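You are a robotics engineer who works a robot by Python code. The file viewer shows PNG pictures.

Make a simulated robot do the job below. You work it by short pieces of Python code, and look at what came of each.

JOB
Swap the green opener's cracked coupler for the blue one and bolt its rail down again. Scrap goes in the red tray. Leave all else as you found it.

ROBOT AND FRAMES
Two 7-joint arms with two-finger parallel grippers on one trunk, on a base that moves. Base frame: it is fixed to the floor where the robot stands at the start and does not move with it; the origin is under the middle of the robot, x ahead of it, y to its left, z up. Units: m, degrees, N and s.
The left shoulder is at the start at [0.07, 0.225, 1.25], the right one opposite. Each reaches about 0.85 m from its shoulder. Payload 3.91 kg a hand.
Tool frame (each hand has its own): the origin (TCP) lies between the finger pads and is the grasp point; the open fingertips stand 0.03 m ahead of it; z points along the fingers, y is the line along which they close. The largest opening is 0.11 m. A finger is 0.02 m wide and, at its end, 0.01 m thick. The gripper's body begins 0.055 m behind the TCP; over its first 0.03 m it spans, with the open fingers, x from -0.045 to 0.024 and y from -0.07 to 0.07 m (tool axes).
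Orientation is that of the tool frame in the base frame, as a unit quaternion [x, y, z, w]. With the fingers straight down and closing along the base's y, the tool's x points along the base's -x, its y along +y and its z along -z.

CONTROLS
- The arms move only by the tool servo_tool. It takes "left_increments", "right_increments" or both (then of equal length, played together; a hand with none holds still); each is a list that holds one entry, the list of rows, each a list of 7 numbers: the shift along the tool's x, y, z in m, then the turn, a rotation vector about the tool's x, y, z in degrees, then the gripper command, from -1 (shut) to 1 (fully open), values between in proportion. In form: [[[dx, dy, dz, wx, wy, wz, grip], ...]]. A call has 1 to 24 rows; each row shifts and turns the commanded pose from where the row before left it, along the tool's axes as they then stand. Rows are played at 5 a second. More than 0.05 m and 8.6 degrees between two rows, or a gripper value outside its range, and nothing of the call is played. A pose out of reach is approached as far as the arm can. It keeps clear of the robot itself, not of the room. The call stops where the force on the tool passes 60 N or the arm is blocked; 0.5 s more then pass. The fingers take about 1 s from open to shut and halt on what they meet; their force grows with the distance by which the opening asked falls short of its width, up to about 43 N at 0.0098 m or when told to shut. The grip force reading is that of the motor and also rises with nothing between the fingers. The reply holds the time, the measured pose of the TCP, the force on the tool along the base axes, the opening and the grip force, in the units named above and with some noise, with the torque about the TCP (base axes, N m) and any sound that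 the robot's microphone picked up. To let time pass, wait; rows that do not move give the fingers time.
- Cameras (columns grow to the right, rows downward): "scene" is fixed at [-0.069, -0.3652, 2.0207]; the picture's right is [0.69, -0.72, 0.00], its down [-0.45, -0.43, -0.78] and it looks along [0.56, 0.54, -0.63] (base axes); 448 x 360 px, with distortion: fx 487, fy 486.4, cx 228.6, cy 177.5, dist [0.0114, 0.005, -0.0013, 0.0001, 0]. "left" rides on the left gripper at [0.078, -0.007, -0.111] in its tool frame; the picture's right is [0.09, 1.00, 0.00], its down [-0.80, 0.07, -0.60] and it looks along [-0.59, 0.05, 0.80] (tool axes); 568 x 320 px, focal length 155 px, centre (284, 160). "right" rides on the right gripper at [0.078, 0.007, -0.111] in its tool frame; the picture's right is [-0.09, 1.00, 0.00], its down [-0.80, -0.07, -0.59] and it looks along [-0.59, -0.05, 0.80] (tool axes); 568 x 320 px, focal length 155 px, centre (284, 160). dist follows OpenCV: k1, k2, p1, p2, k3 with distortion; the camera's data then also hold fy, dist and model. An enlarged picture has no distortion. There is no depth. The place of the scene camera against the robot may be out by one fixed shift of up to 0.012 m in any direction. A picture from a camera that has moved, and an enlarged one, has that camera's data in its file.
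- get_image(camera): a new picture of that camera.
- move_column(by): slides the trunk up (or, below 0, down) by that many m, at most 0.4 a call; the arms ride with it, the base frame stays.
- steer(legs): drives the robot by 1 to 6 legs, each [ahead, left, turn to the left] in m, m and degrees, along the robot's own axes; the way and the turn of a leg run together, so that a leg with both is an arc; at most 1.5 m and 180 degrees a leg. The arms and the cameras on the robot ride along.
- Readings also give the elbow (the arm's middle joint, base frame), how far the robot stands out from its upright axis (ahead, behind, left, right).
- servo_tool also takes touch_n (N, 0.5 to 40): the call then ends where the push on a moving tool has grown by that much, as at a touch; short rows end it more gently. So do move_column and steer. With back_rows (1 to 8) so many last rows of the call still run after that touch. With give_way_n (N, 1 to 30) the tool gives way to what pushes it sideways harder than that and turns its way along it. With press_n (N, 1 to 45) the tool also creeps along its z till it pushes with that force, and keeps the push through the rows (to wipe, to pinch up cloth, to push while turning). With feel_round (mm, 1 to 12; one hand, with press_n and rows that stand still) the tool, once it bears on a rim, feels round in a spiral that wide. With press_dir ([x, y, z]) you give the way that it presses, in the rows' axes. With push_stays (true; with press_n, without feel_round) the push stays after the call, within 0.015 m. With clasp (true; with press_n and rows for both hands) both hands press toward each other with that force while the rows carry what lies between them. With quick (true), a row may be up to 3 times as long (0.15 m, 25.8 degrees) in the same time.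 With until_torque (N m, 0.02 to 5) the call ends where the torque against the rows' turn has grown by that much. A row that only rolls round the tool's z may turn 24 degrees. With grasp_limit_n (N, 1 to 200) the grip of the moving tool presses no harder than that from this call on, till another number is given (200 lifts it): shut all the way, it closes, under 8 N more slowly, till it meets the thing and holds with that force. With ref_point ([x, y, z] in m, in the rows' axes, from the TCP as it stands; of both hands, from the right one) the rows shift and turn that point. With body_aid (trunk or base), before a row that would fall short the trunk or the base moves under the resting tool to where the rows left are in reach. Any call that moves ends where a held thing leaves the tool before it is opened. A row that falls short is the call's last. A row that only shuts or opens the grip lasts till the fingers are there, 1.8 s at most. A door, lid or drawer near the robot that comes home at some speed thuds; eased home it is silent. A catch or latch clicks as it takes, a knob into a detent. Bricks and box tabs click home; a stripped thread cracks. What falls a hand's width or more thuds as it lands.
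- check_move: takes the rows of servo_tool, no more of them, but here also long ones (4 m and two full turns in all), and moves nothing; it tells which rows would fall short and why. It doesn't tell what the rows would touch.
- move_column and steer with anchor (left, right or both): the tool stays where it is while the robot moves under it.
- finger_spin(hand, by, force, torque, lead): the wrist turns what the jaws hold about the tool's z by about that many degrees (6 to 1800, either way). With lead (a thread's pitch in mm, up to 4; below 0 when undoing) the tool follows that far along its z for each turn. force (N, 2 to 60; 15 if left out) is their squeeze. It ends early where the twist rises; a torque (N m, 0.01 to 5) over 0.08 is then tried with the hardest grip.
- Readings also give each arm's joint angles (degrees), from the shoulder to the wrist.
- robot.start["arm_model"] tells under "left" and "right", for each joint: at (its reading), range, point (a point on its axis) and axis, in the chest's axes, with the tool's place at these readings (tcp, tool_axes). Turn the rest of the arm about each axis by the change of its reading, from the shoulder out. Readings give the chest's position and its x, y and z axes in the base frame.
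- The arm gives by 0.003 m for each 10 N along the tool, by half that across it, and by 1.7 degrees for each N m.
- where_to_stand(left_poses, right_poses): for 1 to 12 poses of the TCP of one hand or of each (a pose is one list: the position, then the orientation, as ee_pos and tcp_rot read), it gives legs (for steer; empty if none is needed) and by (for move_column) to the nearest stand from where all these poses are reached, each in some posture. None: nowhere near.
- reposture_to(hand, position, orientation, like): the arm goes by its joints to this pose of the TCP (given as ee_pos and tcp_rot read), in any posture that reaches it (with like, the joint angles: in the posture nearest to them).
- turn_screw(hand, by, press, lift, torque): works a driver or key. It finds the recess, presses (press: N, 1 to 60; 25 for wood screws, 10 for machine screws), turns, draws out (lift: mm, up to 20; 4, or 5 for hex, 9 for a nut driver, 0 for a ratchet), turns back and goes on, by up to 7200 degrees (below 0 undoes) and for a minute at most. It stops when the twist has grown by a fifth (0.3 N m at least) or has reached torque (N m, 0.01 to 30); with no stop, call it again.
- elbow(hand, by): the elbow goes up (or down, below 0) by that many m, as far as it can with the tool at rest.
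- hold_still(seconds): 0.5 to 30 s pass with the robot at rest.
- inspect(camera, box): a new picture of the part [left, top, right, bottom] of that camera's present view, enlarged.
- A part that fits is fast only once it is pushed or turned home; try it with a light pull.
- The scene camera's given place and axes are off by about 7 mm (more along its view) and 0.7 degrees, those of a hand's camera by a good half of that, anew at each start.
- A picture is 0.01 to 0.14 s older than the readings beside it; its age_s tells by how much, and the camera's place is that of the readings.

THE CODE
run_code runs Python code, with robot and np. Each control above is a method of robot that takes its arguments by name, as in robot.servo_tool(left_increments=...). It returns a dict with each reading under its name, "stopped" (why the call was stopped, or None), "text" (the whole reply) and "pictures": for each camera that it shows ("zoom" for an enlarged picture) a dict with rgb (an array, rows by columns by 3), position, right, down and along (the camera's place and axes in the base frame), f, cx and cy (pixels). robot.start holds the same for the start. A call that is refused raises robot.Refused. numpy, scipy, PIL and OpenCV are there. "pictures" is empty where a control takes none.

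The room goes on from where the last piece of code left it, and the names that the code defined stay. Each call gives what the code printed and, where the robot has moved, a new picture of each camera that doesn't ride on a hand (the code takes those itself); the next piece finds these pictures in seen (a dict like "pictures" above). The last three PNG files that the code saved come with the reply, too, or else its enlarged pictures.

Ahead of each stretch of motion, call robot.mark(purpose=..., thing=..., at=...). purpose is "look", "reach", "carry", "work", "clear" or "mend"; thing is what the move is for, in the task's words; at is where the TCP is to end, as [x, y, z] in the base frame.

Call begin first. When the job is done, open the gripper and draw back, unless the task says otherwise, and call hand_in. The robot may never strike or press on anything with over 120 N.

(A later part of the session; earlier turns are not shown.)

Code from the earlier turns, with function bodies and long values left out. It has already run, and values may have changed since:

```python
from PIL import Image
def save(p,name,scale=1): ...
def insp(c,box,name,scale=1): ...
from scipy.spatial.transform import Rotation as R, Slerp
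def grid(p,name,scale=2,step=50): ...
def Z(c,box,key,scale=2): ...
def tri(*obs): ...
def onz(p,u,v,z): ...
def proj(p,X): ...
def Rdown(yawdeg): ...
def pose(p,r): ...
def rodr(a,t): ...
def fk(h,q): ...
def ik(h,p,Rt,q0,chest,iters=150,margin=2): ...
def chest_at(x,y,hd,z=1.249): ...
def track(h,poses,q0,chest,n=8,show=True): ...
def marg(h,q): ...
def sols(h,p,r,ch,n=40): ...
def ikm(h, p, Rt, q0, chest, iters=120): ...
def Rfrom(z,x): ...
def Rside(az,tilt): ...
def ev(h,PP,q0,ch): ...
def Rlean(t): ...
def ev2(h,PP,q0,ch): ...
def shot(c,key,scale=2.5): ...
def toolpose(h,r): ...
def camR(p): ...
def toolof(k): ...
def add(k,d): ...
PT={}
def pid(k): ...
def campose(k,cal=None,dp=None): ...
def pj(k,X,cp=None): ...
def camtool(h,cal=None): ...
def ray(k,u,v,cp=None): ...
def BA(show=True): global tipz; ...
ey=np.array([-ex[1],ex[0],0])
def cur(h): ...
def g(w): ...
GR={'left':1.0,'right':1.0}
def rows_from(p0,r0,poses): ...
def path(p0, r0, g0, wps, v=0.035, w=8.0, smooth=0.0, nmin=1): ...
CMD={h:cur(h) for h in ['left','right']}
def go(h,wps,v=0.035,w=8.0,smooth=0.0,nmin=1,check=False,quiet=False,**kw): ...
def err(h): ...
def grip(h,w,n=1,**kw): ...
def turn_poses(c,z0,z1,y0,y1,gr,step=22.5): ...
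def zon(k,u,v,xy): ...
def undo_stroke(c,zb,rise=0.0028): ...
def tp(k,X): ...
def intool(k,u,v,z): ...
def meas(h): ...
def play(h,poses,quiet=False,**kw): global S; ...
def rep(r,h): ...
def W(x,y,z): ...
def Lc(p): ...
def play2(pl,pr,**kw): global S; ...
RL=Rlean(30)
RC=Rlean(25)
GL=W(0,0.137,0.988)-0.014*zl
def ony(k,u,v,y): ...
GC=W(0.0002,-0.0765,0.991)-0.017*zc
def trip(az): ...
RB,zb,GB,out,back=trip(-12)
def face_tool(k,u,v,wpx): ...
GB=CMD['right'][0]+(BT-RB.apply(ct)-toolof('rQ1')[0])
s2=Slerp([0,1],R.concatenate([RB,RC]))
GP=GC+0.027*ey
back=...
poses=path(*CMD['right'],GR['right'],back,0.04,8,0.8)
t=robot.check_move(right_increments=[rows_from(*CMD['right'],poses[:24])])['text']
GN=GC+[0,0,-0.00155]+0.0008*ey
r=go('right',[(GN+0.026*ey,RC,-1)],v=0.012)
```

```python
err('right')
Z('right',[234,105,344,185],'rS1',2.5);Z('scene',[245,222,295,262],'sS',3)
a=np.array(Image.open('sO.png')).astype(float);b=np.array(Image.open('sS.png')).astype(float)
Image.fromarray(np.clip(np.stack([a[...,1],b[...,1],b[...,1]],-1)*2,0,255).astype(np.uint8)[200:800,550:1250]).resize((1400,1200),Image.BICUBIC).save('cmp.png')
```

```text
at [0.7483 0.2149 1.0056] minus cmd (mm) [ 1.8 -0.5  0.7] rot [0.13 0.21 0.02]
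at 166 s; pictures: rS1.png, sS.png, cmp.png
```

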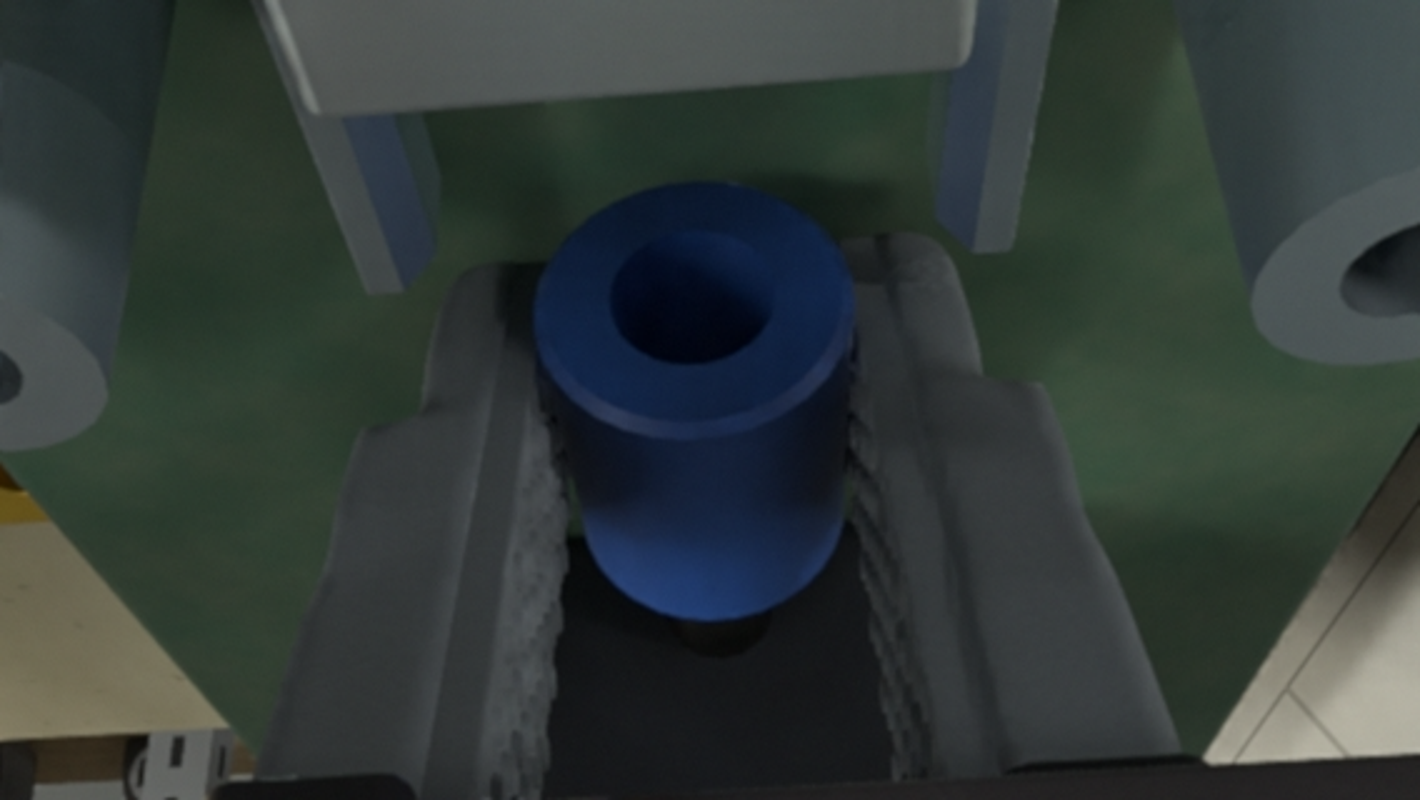

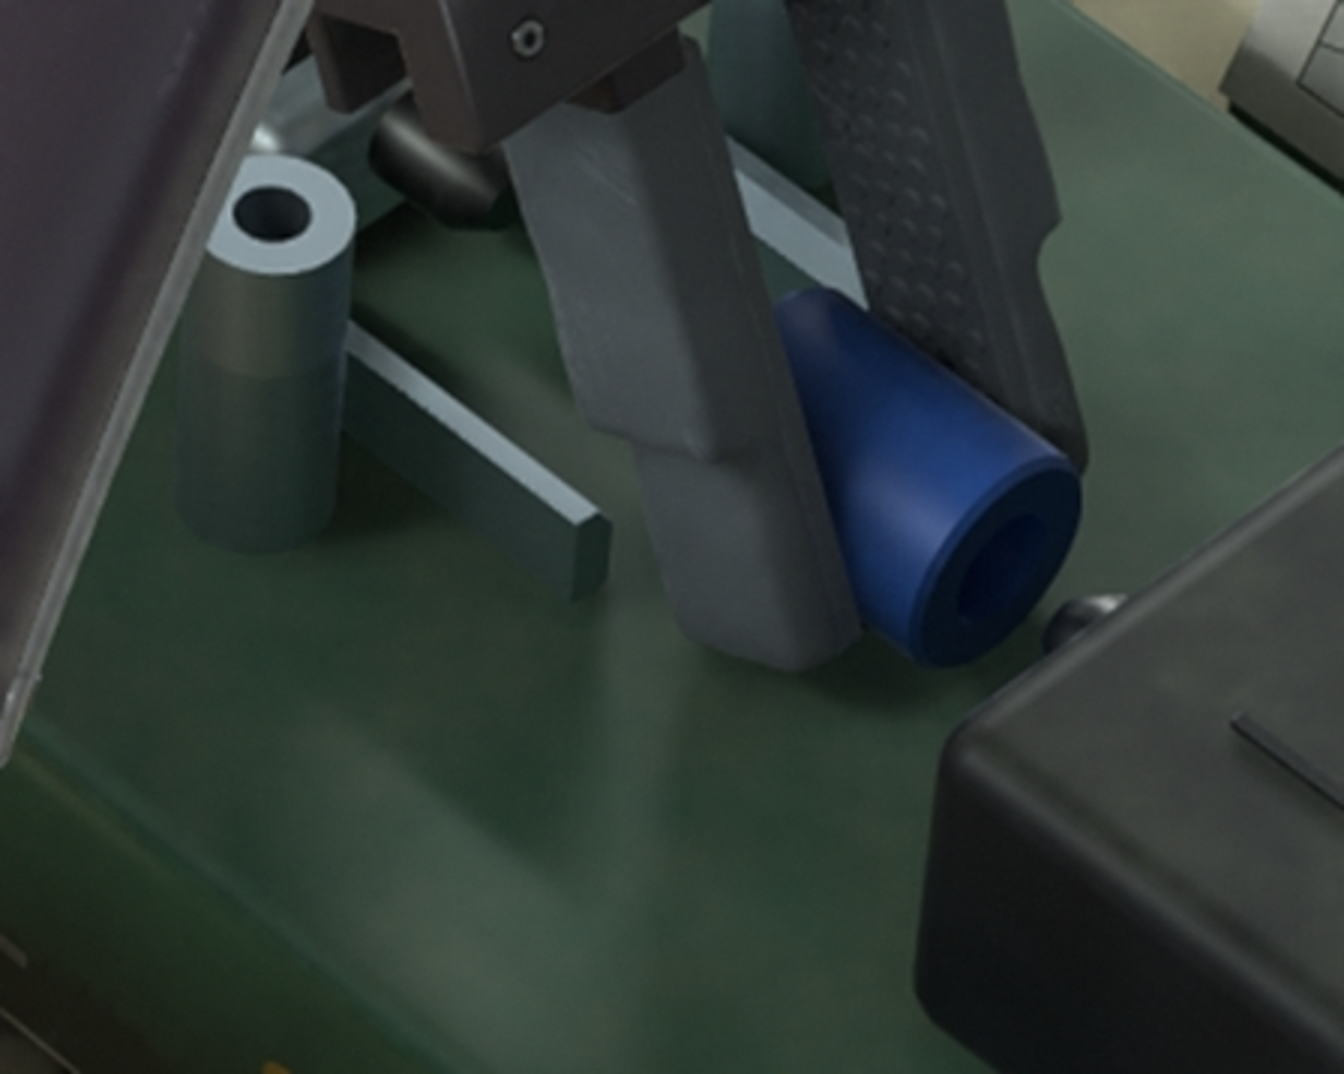

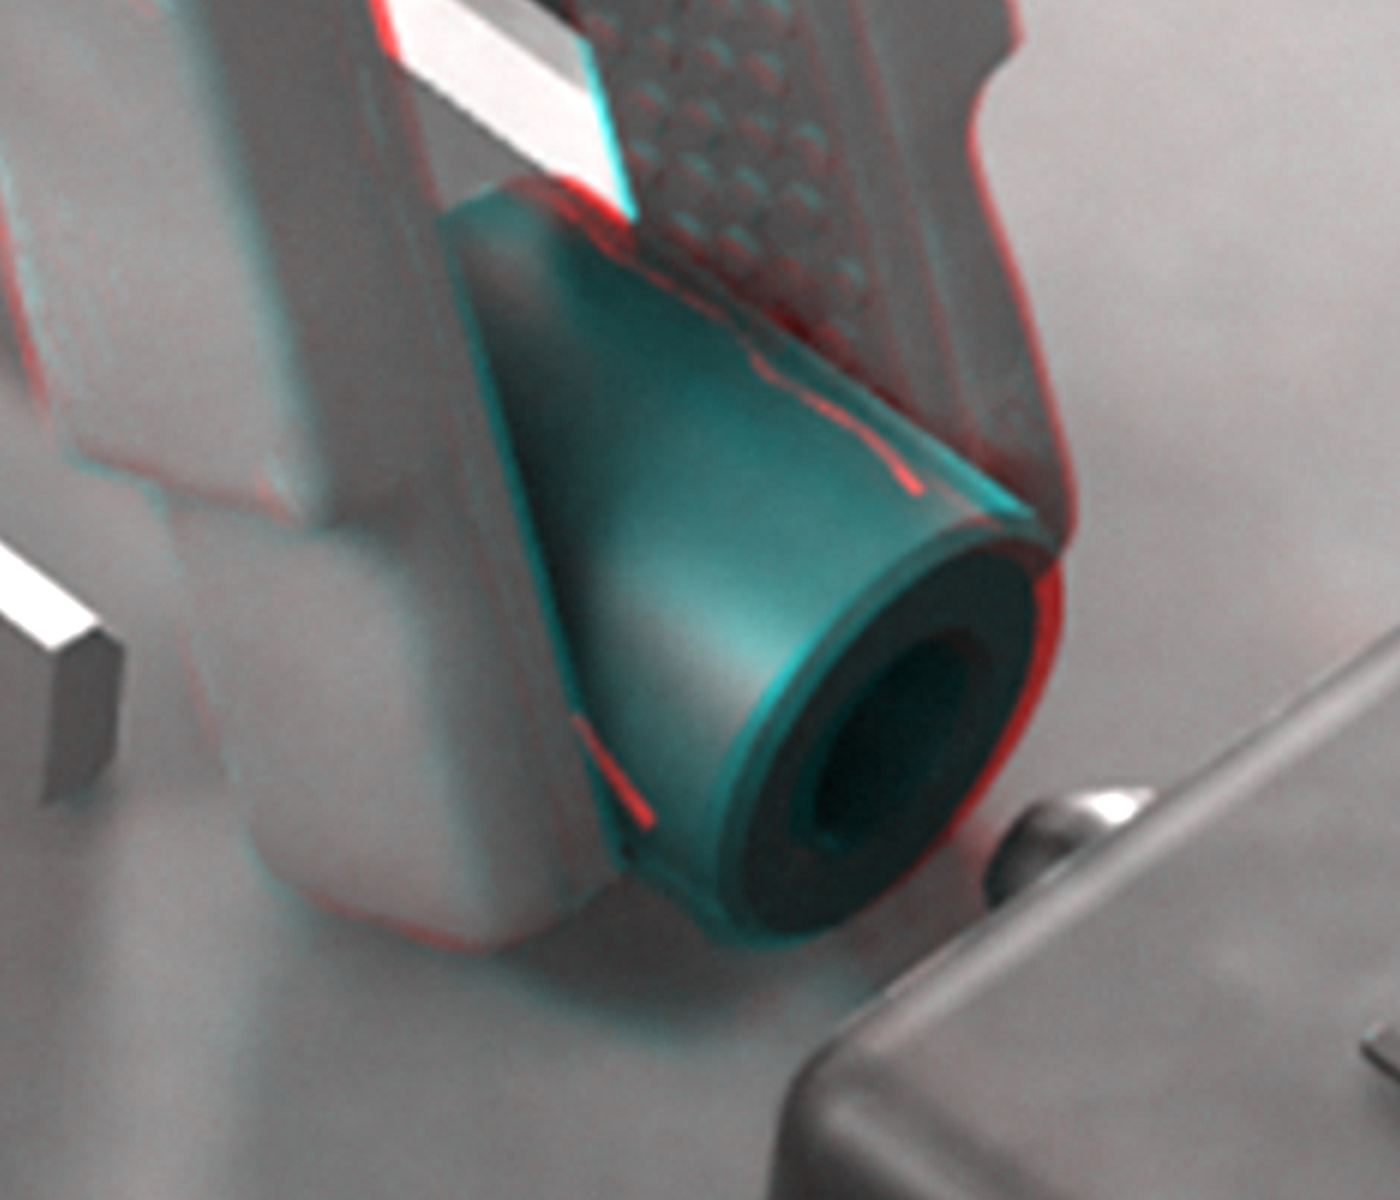

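```python
GN=GN+[-0.0007,0,-0.0009]
robot.mark(purpose='work',thing='blue coupler (push it onto the motor shaft)',at=[float(x) for x in GN])
r=go('right',[(GN+0.021*ey,RC,-1),(GN-0.003*ey,RC,-1)],v=0.003,touch_n=8)
```

```text
t 167.0 right pos [0.7466, 0.2131, 1.0068] cmd [0.7461 0.2136 1.0045] F [0.3, -0.5, 2.5] M [0.03, -0.06, 0.01] open 0.026 gf 42.7 q [119.7, -15.4, -137.0, 74.5, -73.3, 38.9, -105.0]
    > stopped in row 3 (right hand): the force on the tool changed by as much as was asked; the commanded pose now lies on the row's line, as far along as the tool got
at 167 s; pictures: scene
```

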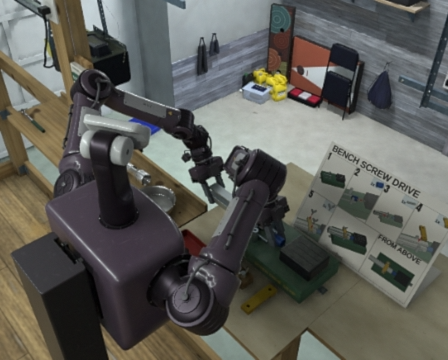

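```python
err('right');print(Lc(CMD['right'][0])-Lc(GN))
Z('right',[234,105,344,175],'rT1',2.5);Z('scene',[245,222,295,262],'sT',3)
```

```text
at [0.746  0.2131 1.0069] minus cmd (mm) [-0.1 -0.5  2.4] rot [0.12 0.18 0.12]
[0.0004 0.0242 0.0005]
at 167 s; pictures: rT1.png, sT.png
```

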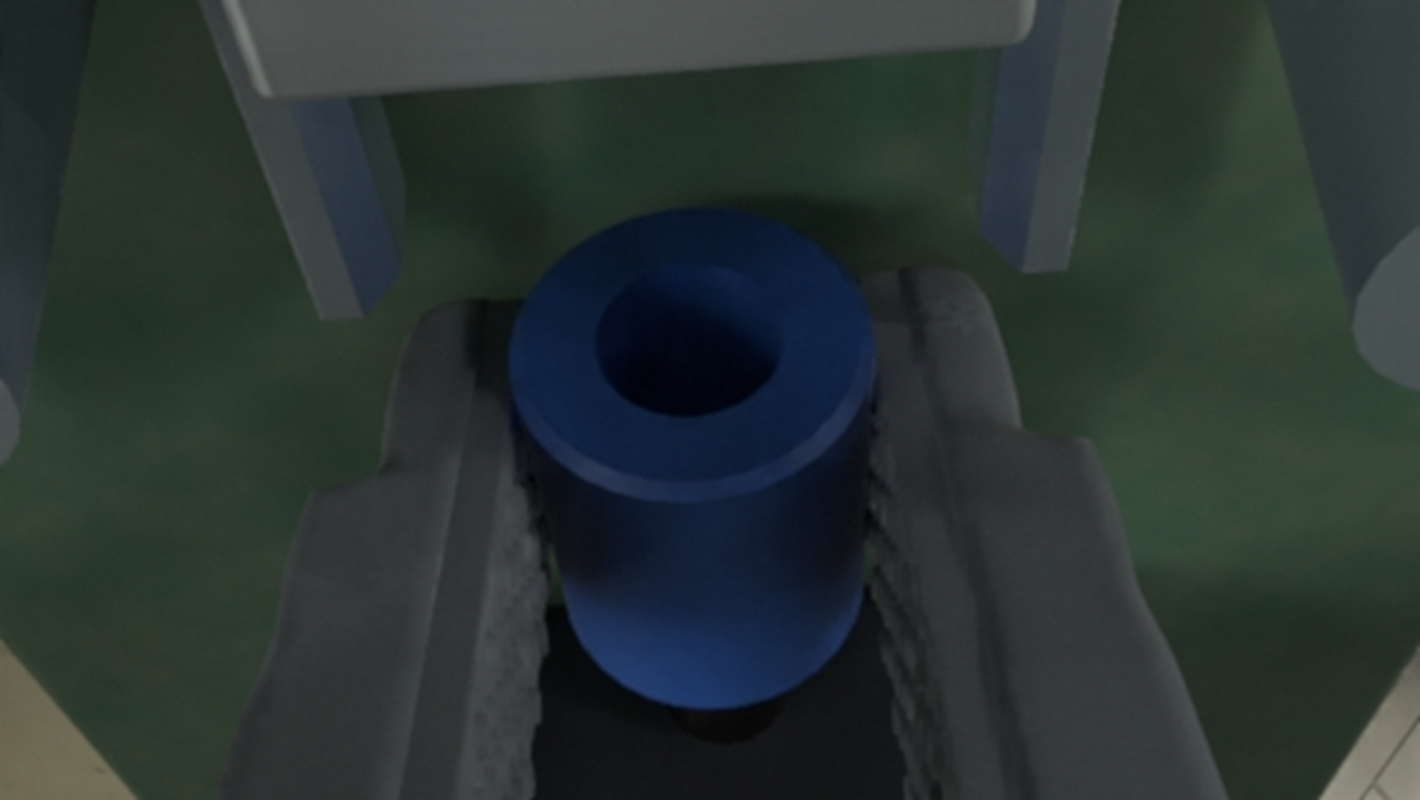

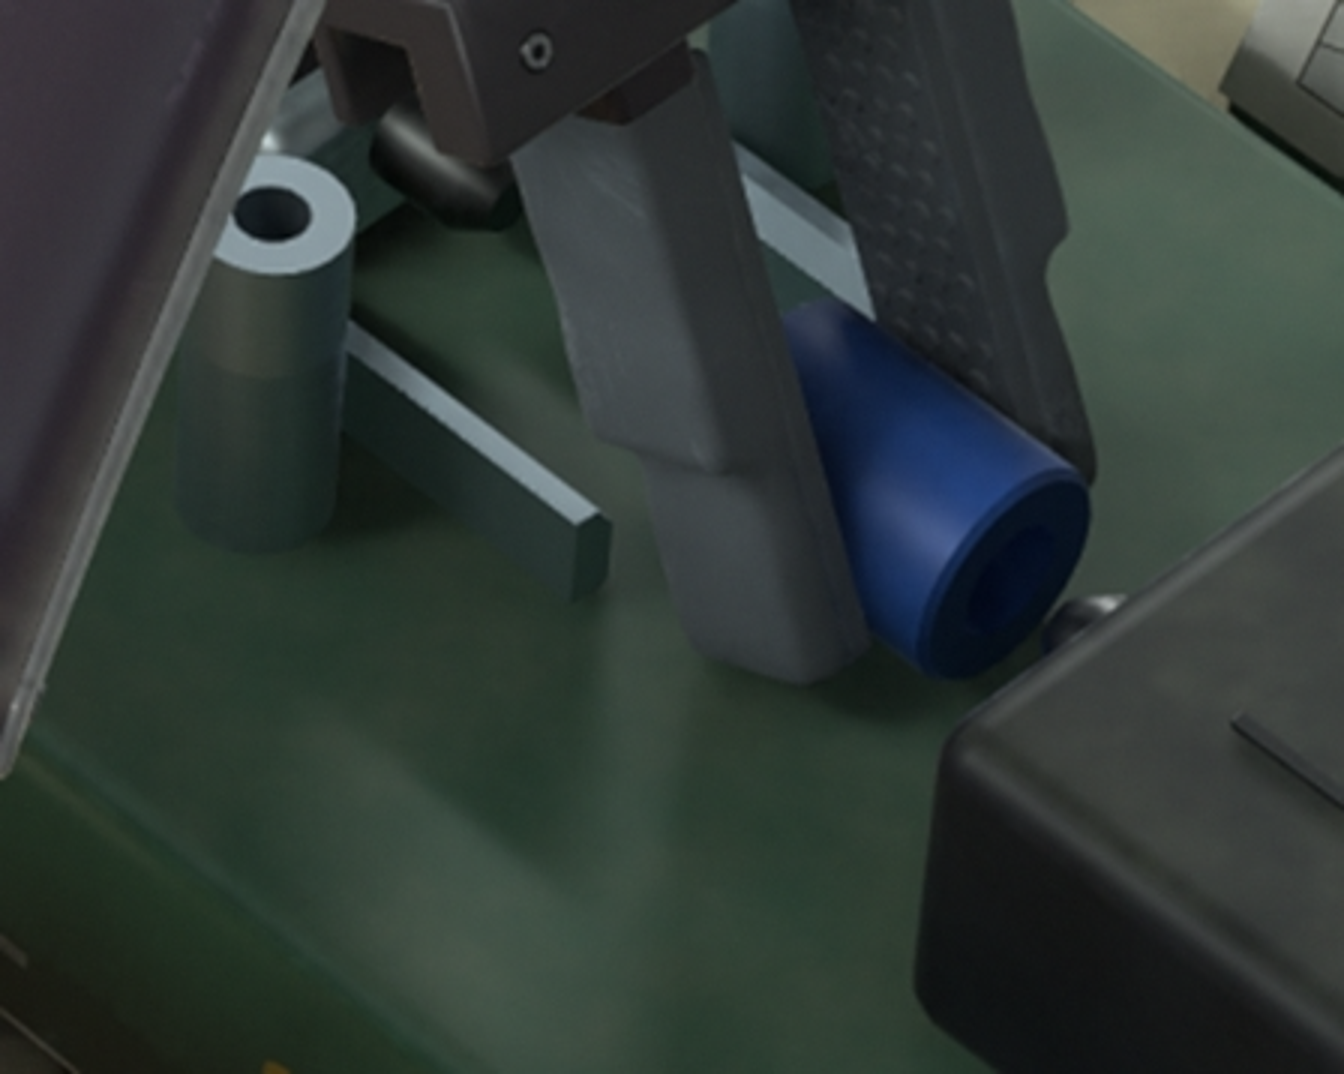

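```python
RC2=Rlean(24);GN[2]=1.0058
r=go('right',[(GN+0.0235*ey,RC2,-1,1),(GN-0.003*ey,RC2,-1)],v=0.003,touch_n=8)
```

```text
t 168.5 right pos [0.7443, 0.2087, 1.0068] cmd [0.7454 0.2087 1.0058] F [1.0, -0.7, 2.3] M [-0.04, -0.06, 0.01] open 0.0264 gf 43.4 q [120.0, -13.8, -136.5, 76.0, -72.9, 38.0, -104.3]
    > stopped in row 5 (right hand): the force on the tool changed by as much as was asked; the commanded pose now lies on the row's line, as far along as the tool got
at 168 s; pictures: scene
```

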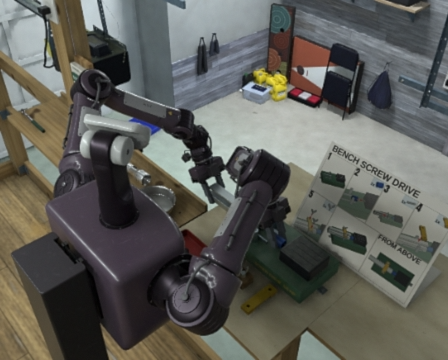

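```python
err('right');print(Lc(CMD['right'][0])-Lc(GN))
Z('right',[234,105,344,175],'rT1',2.5);Z('scene',[245,222,295,262],'sT',3)
```

```text
at [0.7442 0.2089 1.0058] minus cmd (mm) [-1.2  0.2 -0. ] rot [-0.2   0.23 -0.2 ]
[0.     0.0193 0.    ]
at 168 s; pictures: rT1.png, sT.png
```

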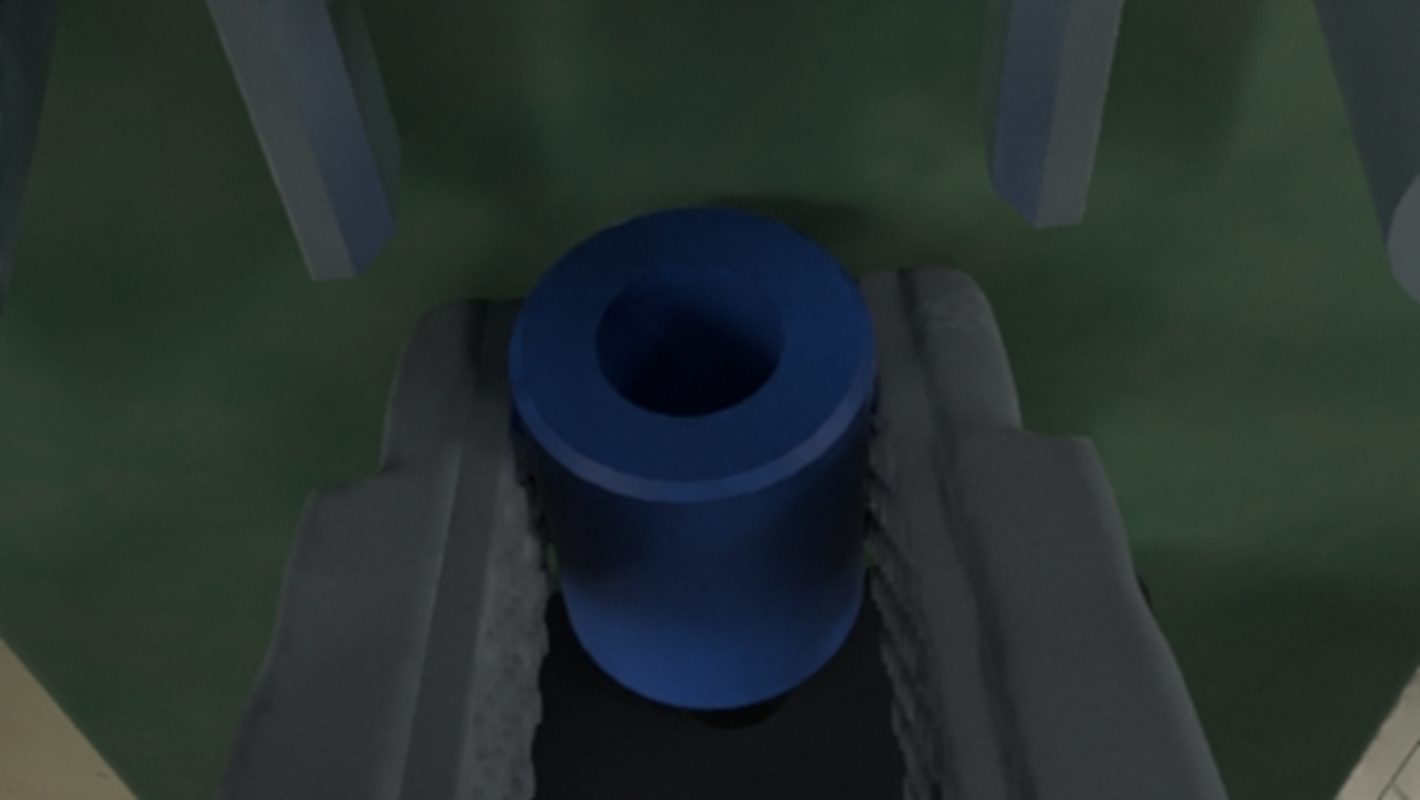

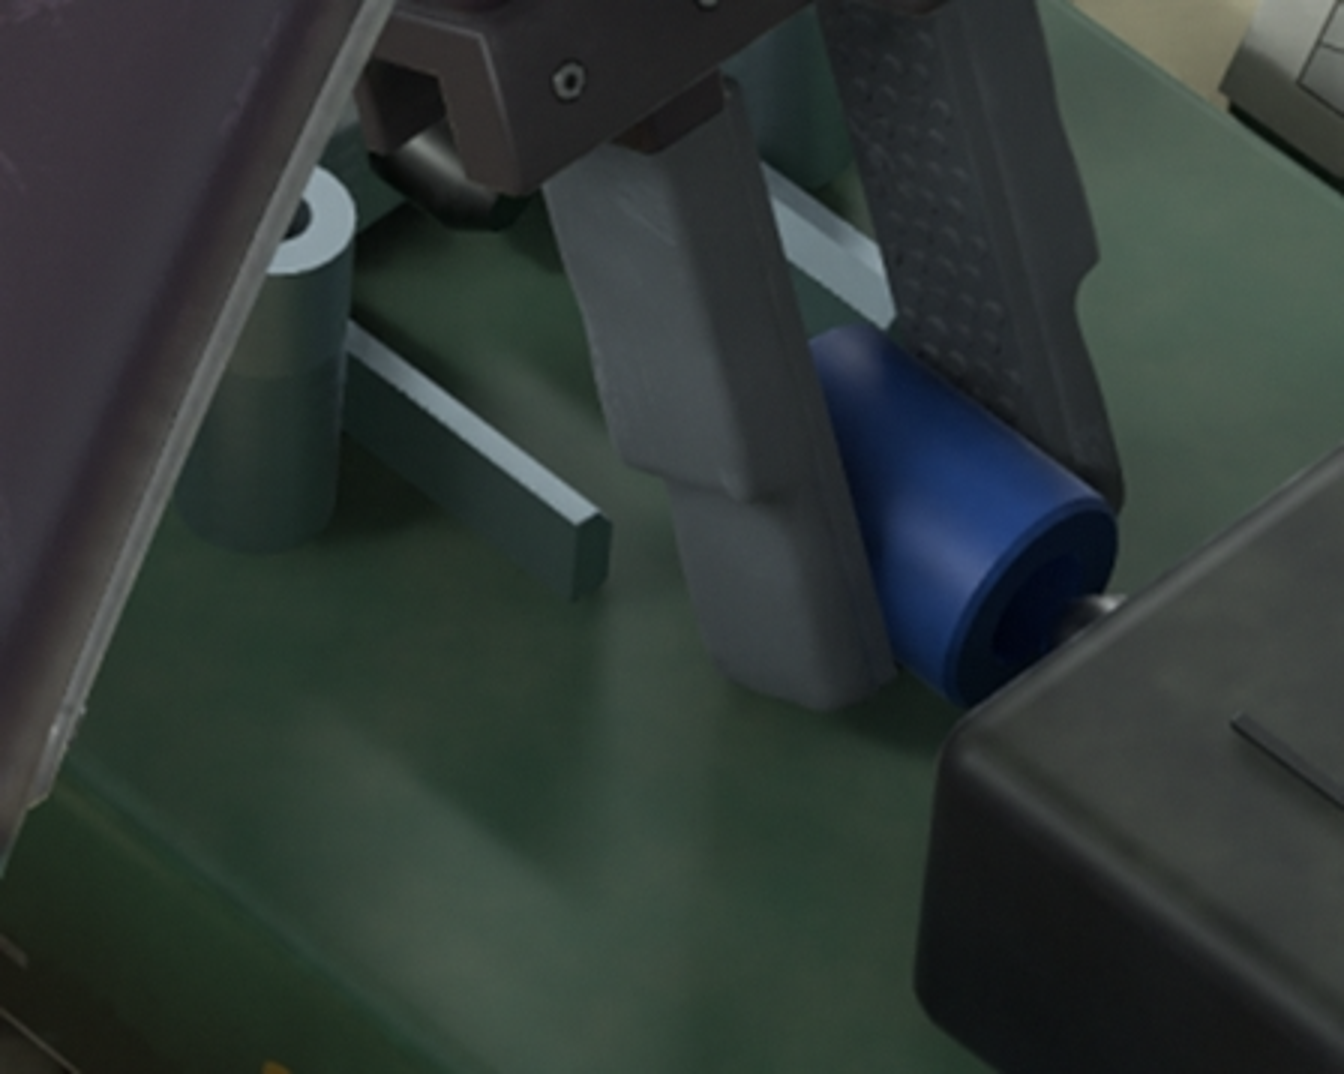

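```python
GN=GN+[0.0008,0,0.0012]
r=go('right',[(GN+0.0188*ey,RC2,-1,1),(GN-0.003*ey,RC2,-1)],v=0.003,touch_n=14)
```

```text
t 170.7 right pos [0.7437, 0.1881, 1.0062] cmd [0.7446 0.1865 1.007 ] F [-0.8, 3.3, -0.9] M [0.05, -0.01, -0.04] open 0.0264 gf 42.4 q [120.8, -10.3, -136.7, 79.4, -72.0, 36.3, -104.5]
at 171 s; pictures: scene
```

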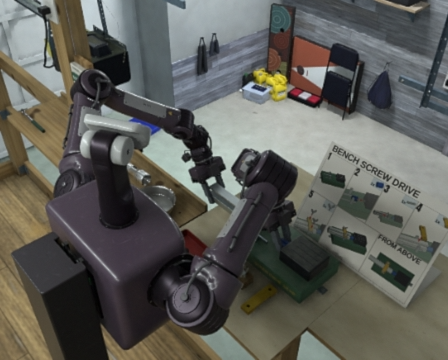

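```python
err('right');print(Lc(CMD['right'][0])-Lc(GN))
Z('right',[234,105,344,175],'rT1',2.5);Z('scene',[245,222,295,262],'sT',3)
```

```text
at [0.7443 0.1883 1.0078] minus cmd (mm) [-0.3  1.8  0.8] rot [ 0.01  0.41 -0.19]
[ 0.    -0.003  0.   ]
at 171 s; pictures: rT1.png, sT.png
```

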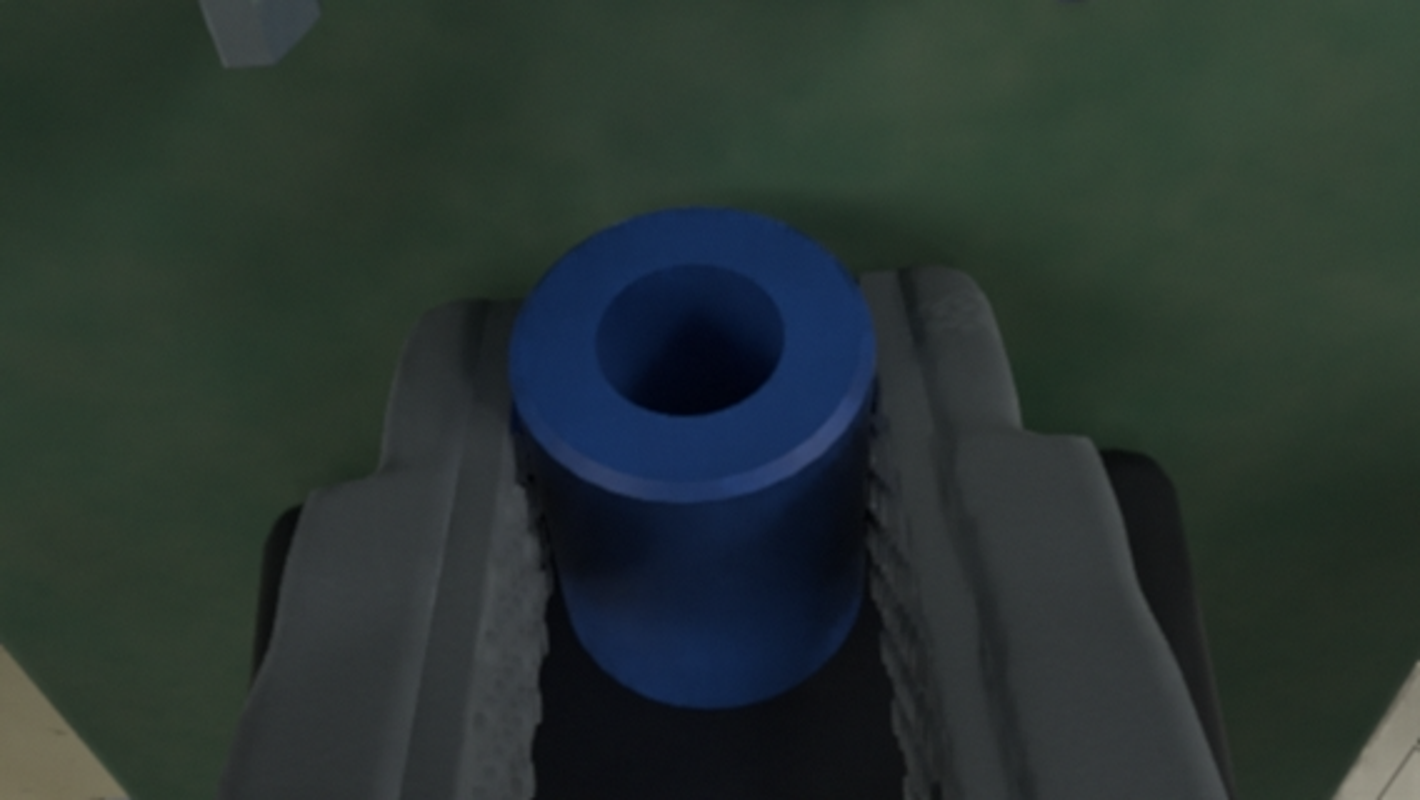

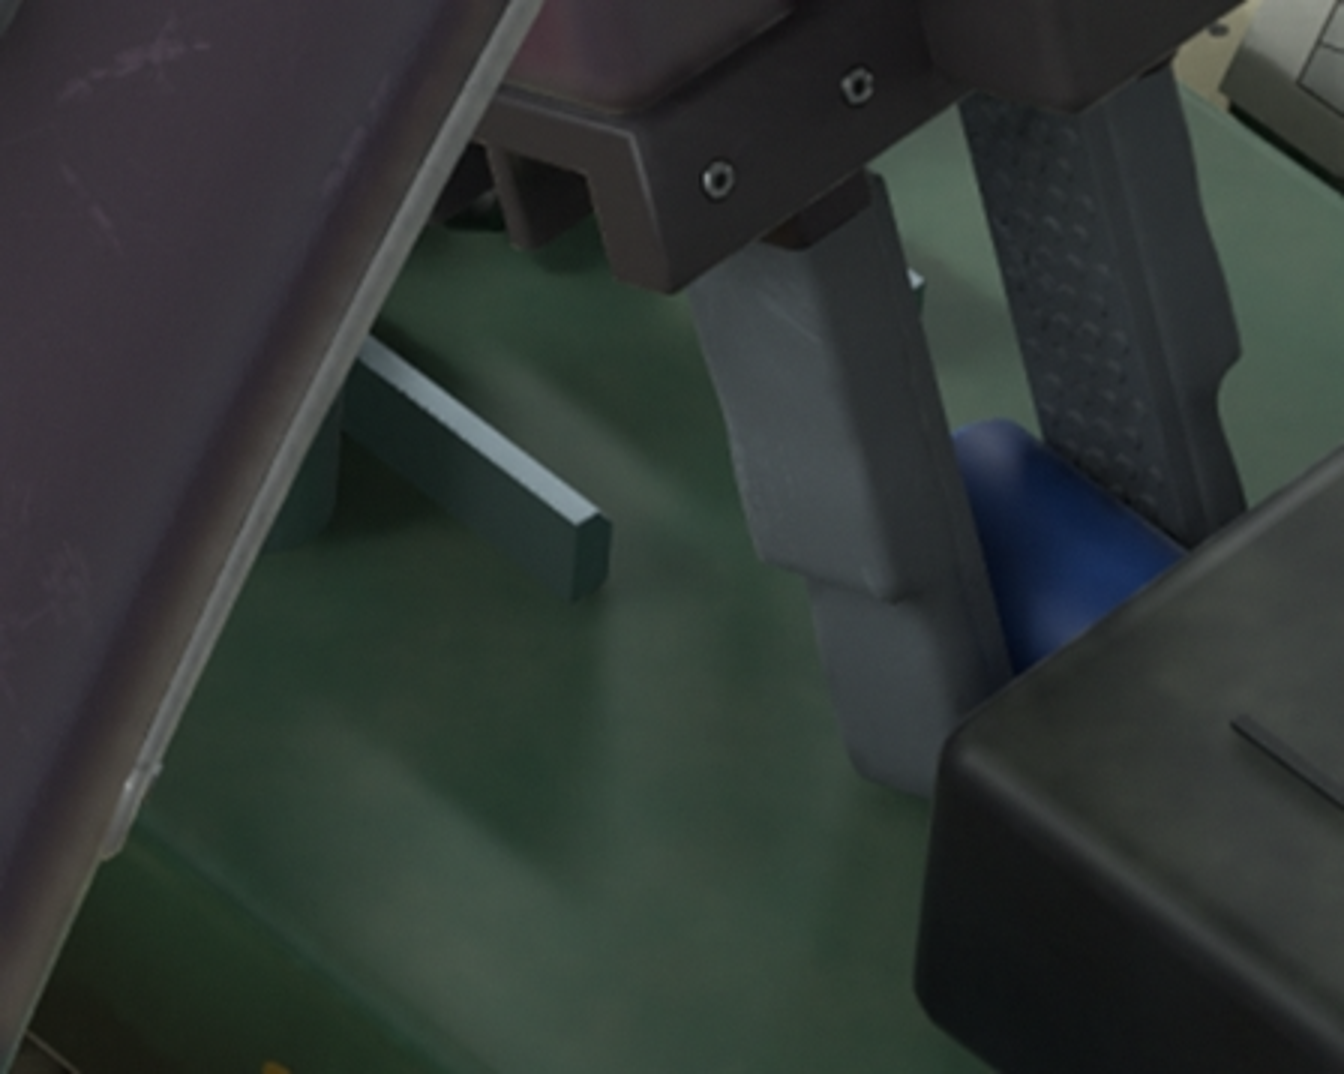

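```python
r=go('right',[(GN-0.0048*ey,RC2,-1)],nmin=2)
if r['right_ft_force'][1]>6:
    robot.mark(purpose='clear',thing='blue coupler',at=[float(x) for x in GN+[0,0,0.06]])
    pq=GN-0.0022*ey+[0,0,0.0003]
    play('right',[(pq,RC2,-1),(pq,RC2,g(0.04))])
    go('right',[(GN+[0,0,0.062]-0.003*ey,RC2,g(0.044))],v=0.025)
Z('right',[204,50,364,150],'rU1',2.5);Z('scene',[245,222,295,262],'sU',3)
```

```text
t 171.3 right pos [0.7436, 0.188, 1.0063] cmd [0.7445 0.1847 1.007 ] F [2.8, 8.2, -1.6] M [0.04, -0.05, 0.02] open 0.0264 gf 42.7 q [121.0, -10.0, -136.5, 79.9, -71.8, 36.0, -104.4]
t 172.4 right pos [0.7454, 0.1874, 1.007] cmd [0.7447 0.1873 1.0073] F [-0.3, 0.4, 0.6] M [0.02, 0.01, -0.04] open 0.0402 gf 0.0 q [120.9, -10.1, -136.7, 79.4, -72.1, 36.4, -104.5]
t 173.6 right pos [0.744, 0.187, 1.0697] cmd [0.7446 0.1865 1.069 ] F [0.3, 0.4, 0.9] M [-0.01, -0.03, 0.02] open 0.0433 gf 0.2 q [128.3, -9.7, -135.1, 79.6, -76.4, 42.4, -109.5]
at 174 s; pictures: scene, rU1.png, sU.png
```

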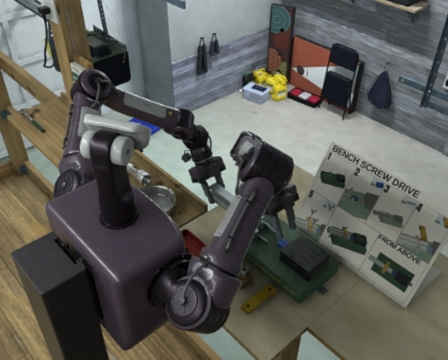

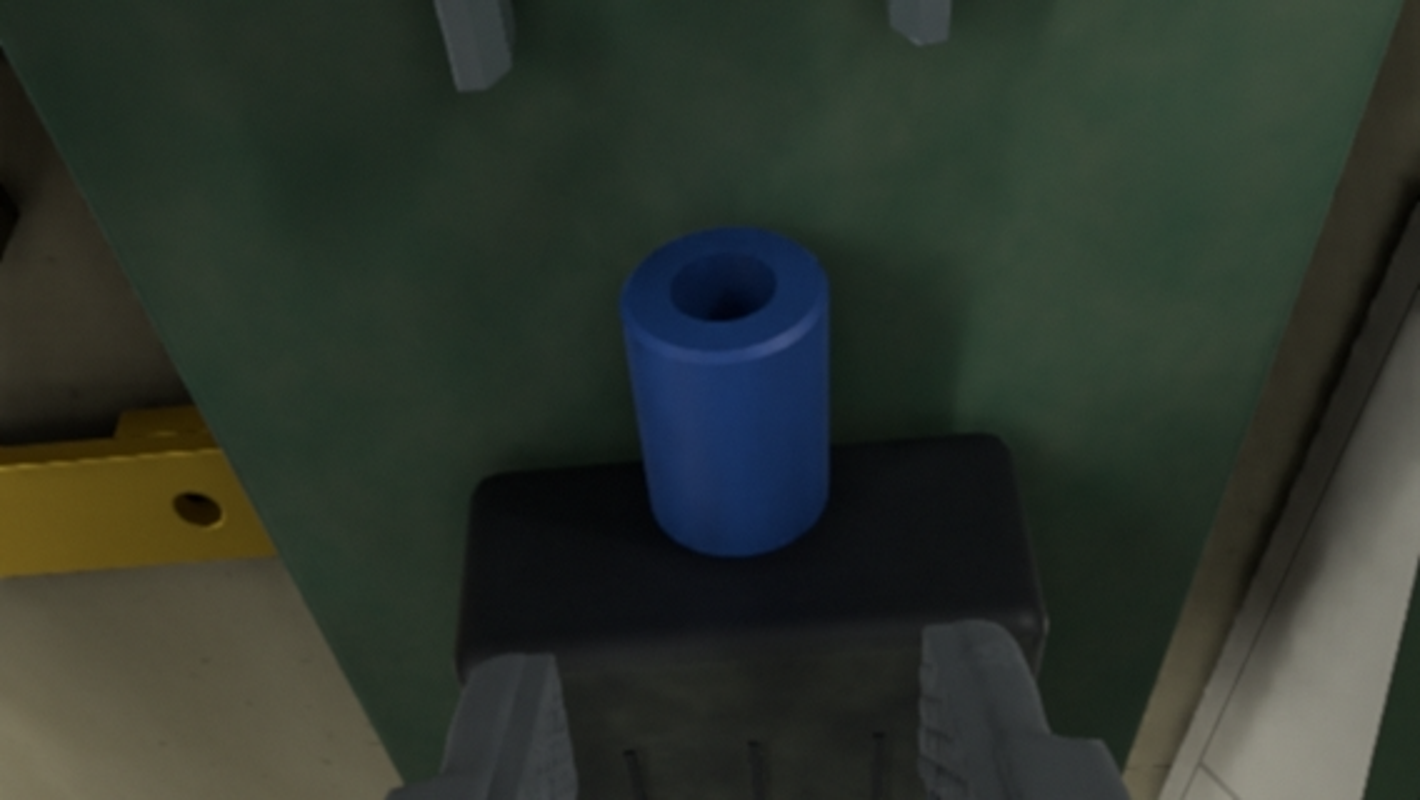

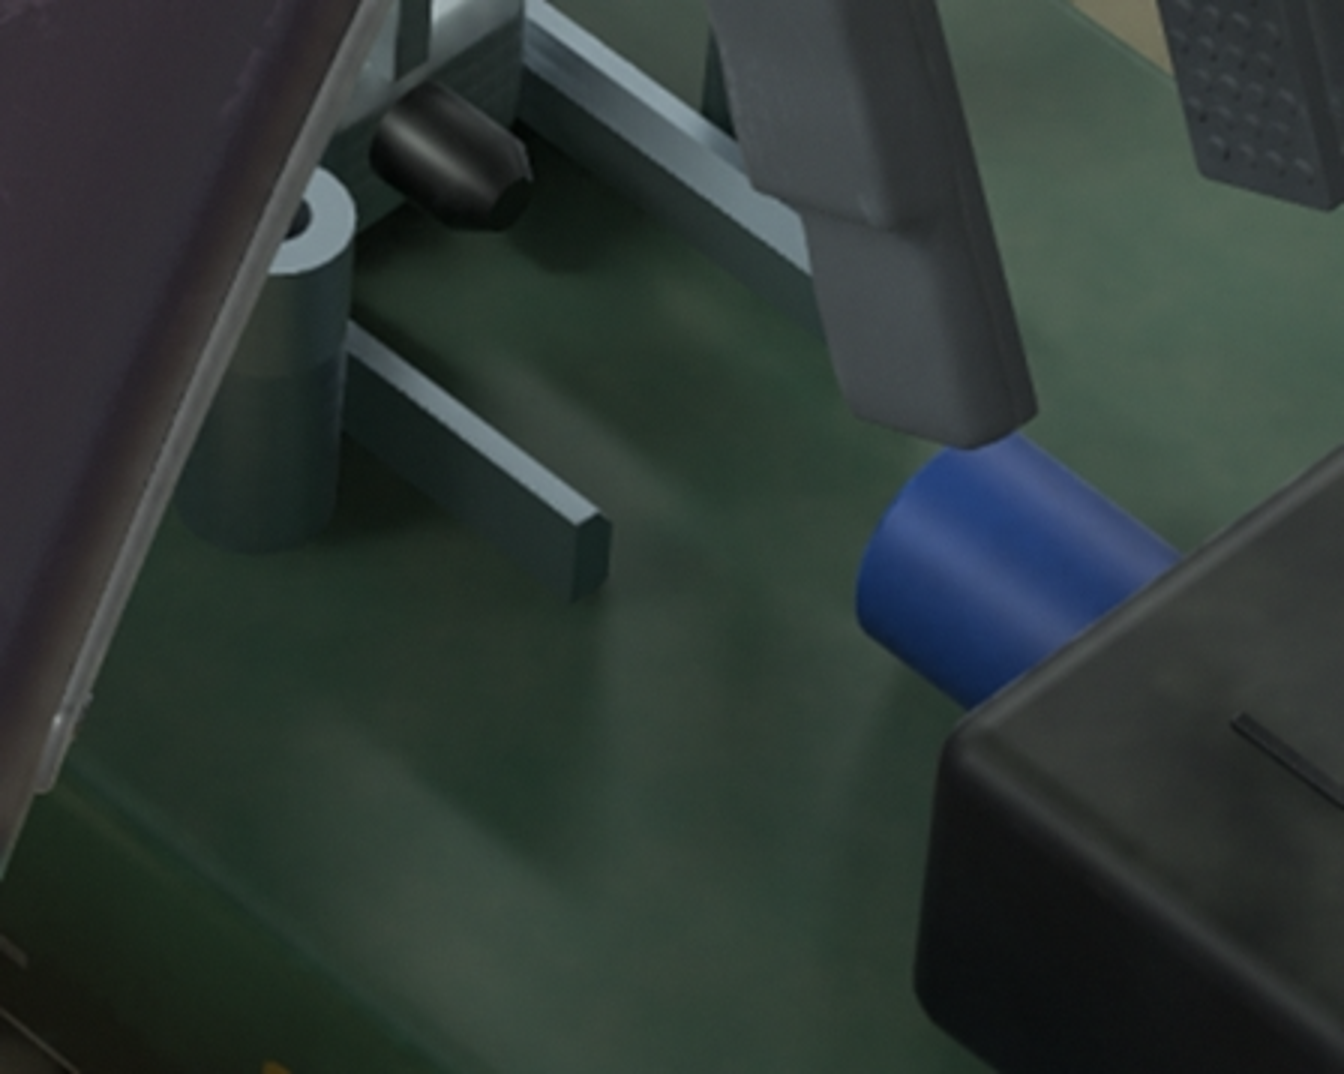

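```python
robot.mark(purpose='work',thing='rail (slide it into the blue coupler)',at=[float(x) for x in GL])
r=go('left',[(GL+0.022*ey,RL,-1)],v=0.015)
r=go('left',[(GL-0.0045*ey,RL,-1)],v=0.0035,touch_n=12)
```

```text
t 174.9 left pos [0.7595, 0.4229, 0.9988] cmd [0.7609 0.4234 1.0001] F [-0.8, 1.7, 3.3] M [0.0, -0.04, 0.02] open 0.0418 gf 43.5 q [-52.8, 138.5, 32.3, 102.2, -25.1, 35.3, 67.0]
t 177.0 left pos [0.7593, 0.3999, 0.9994] cmd [0.759  0.397  1.0001] F [0.6, 8.5, 4.6] M [0.05, -0.04, -0.07] open 0.0418 gf 42.8 q [-54.3, 141.0, 34.8, 102.4, -24.9, 33.6, 70.0]
at 177 s; pictures: scene
```

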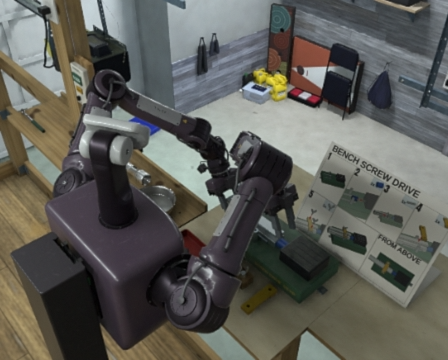

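```python
err('left');print(Lc(CMD['left'][0])-Lc(GL))
Z('right',[204,50,364,150],'rV1',2.5);Z('scene',[245,222,295,262],'sV',3);Z('left',[204,90,364,190],'lV1',2.5)
print([pj(k,PT[n]).round() for k in ['rV1','sV'] for n in ['rail_top_nearR','rail_top_farR']])
```

```text
at [0.7593 0.4003 0.9991] minus cmd (mm) [ 0.3  3.3 -1. ] rot [ 0.41 -0.03  0.01]
[ 0.     -0.0045  0.    ]
[array([597., 459.]), array([848., 437.]), array([845., 381.]), array([1035.,  249.])]
at 177 s; pictures: rV1.png, sV.png, lV1.png
```

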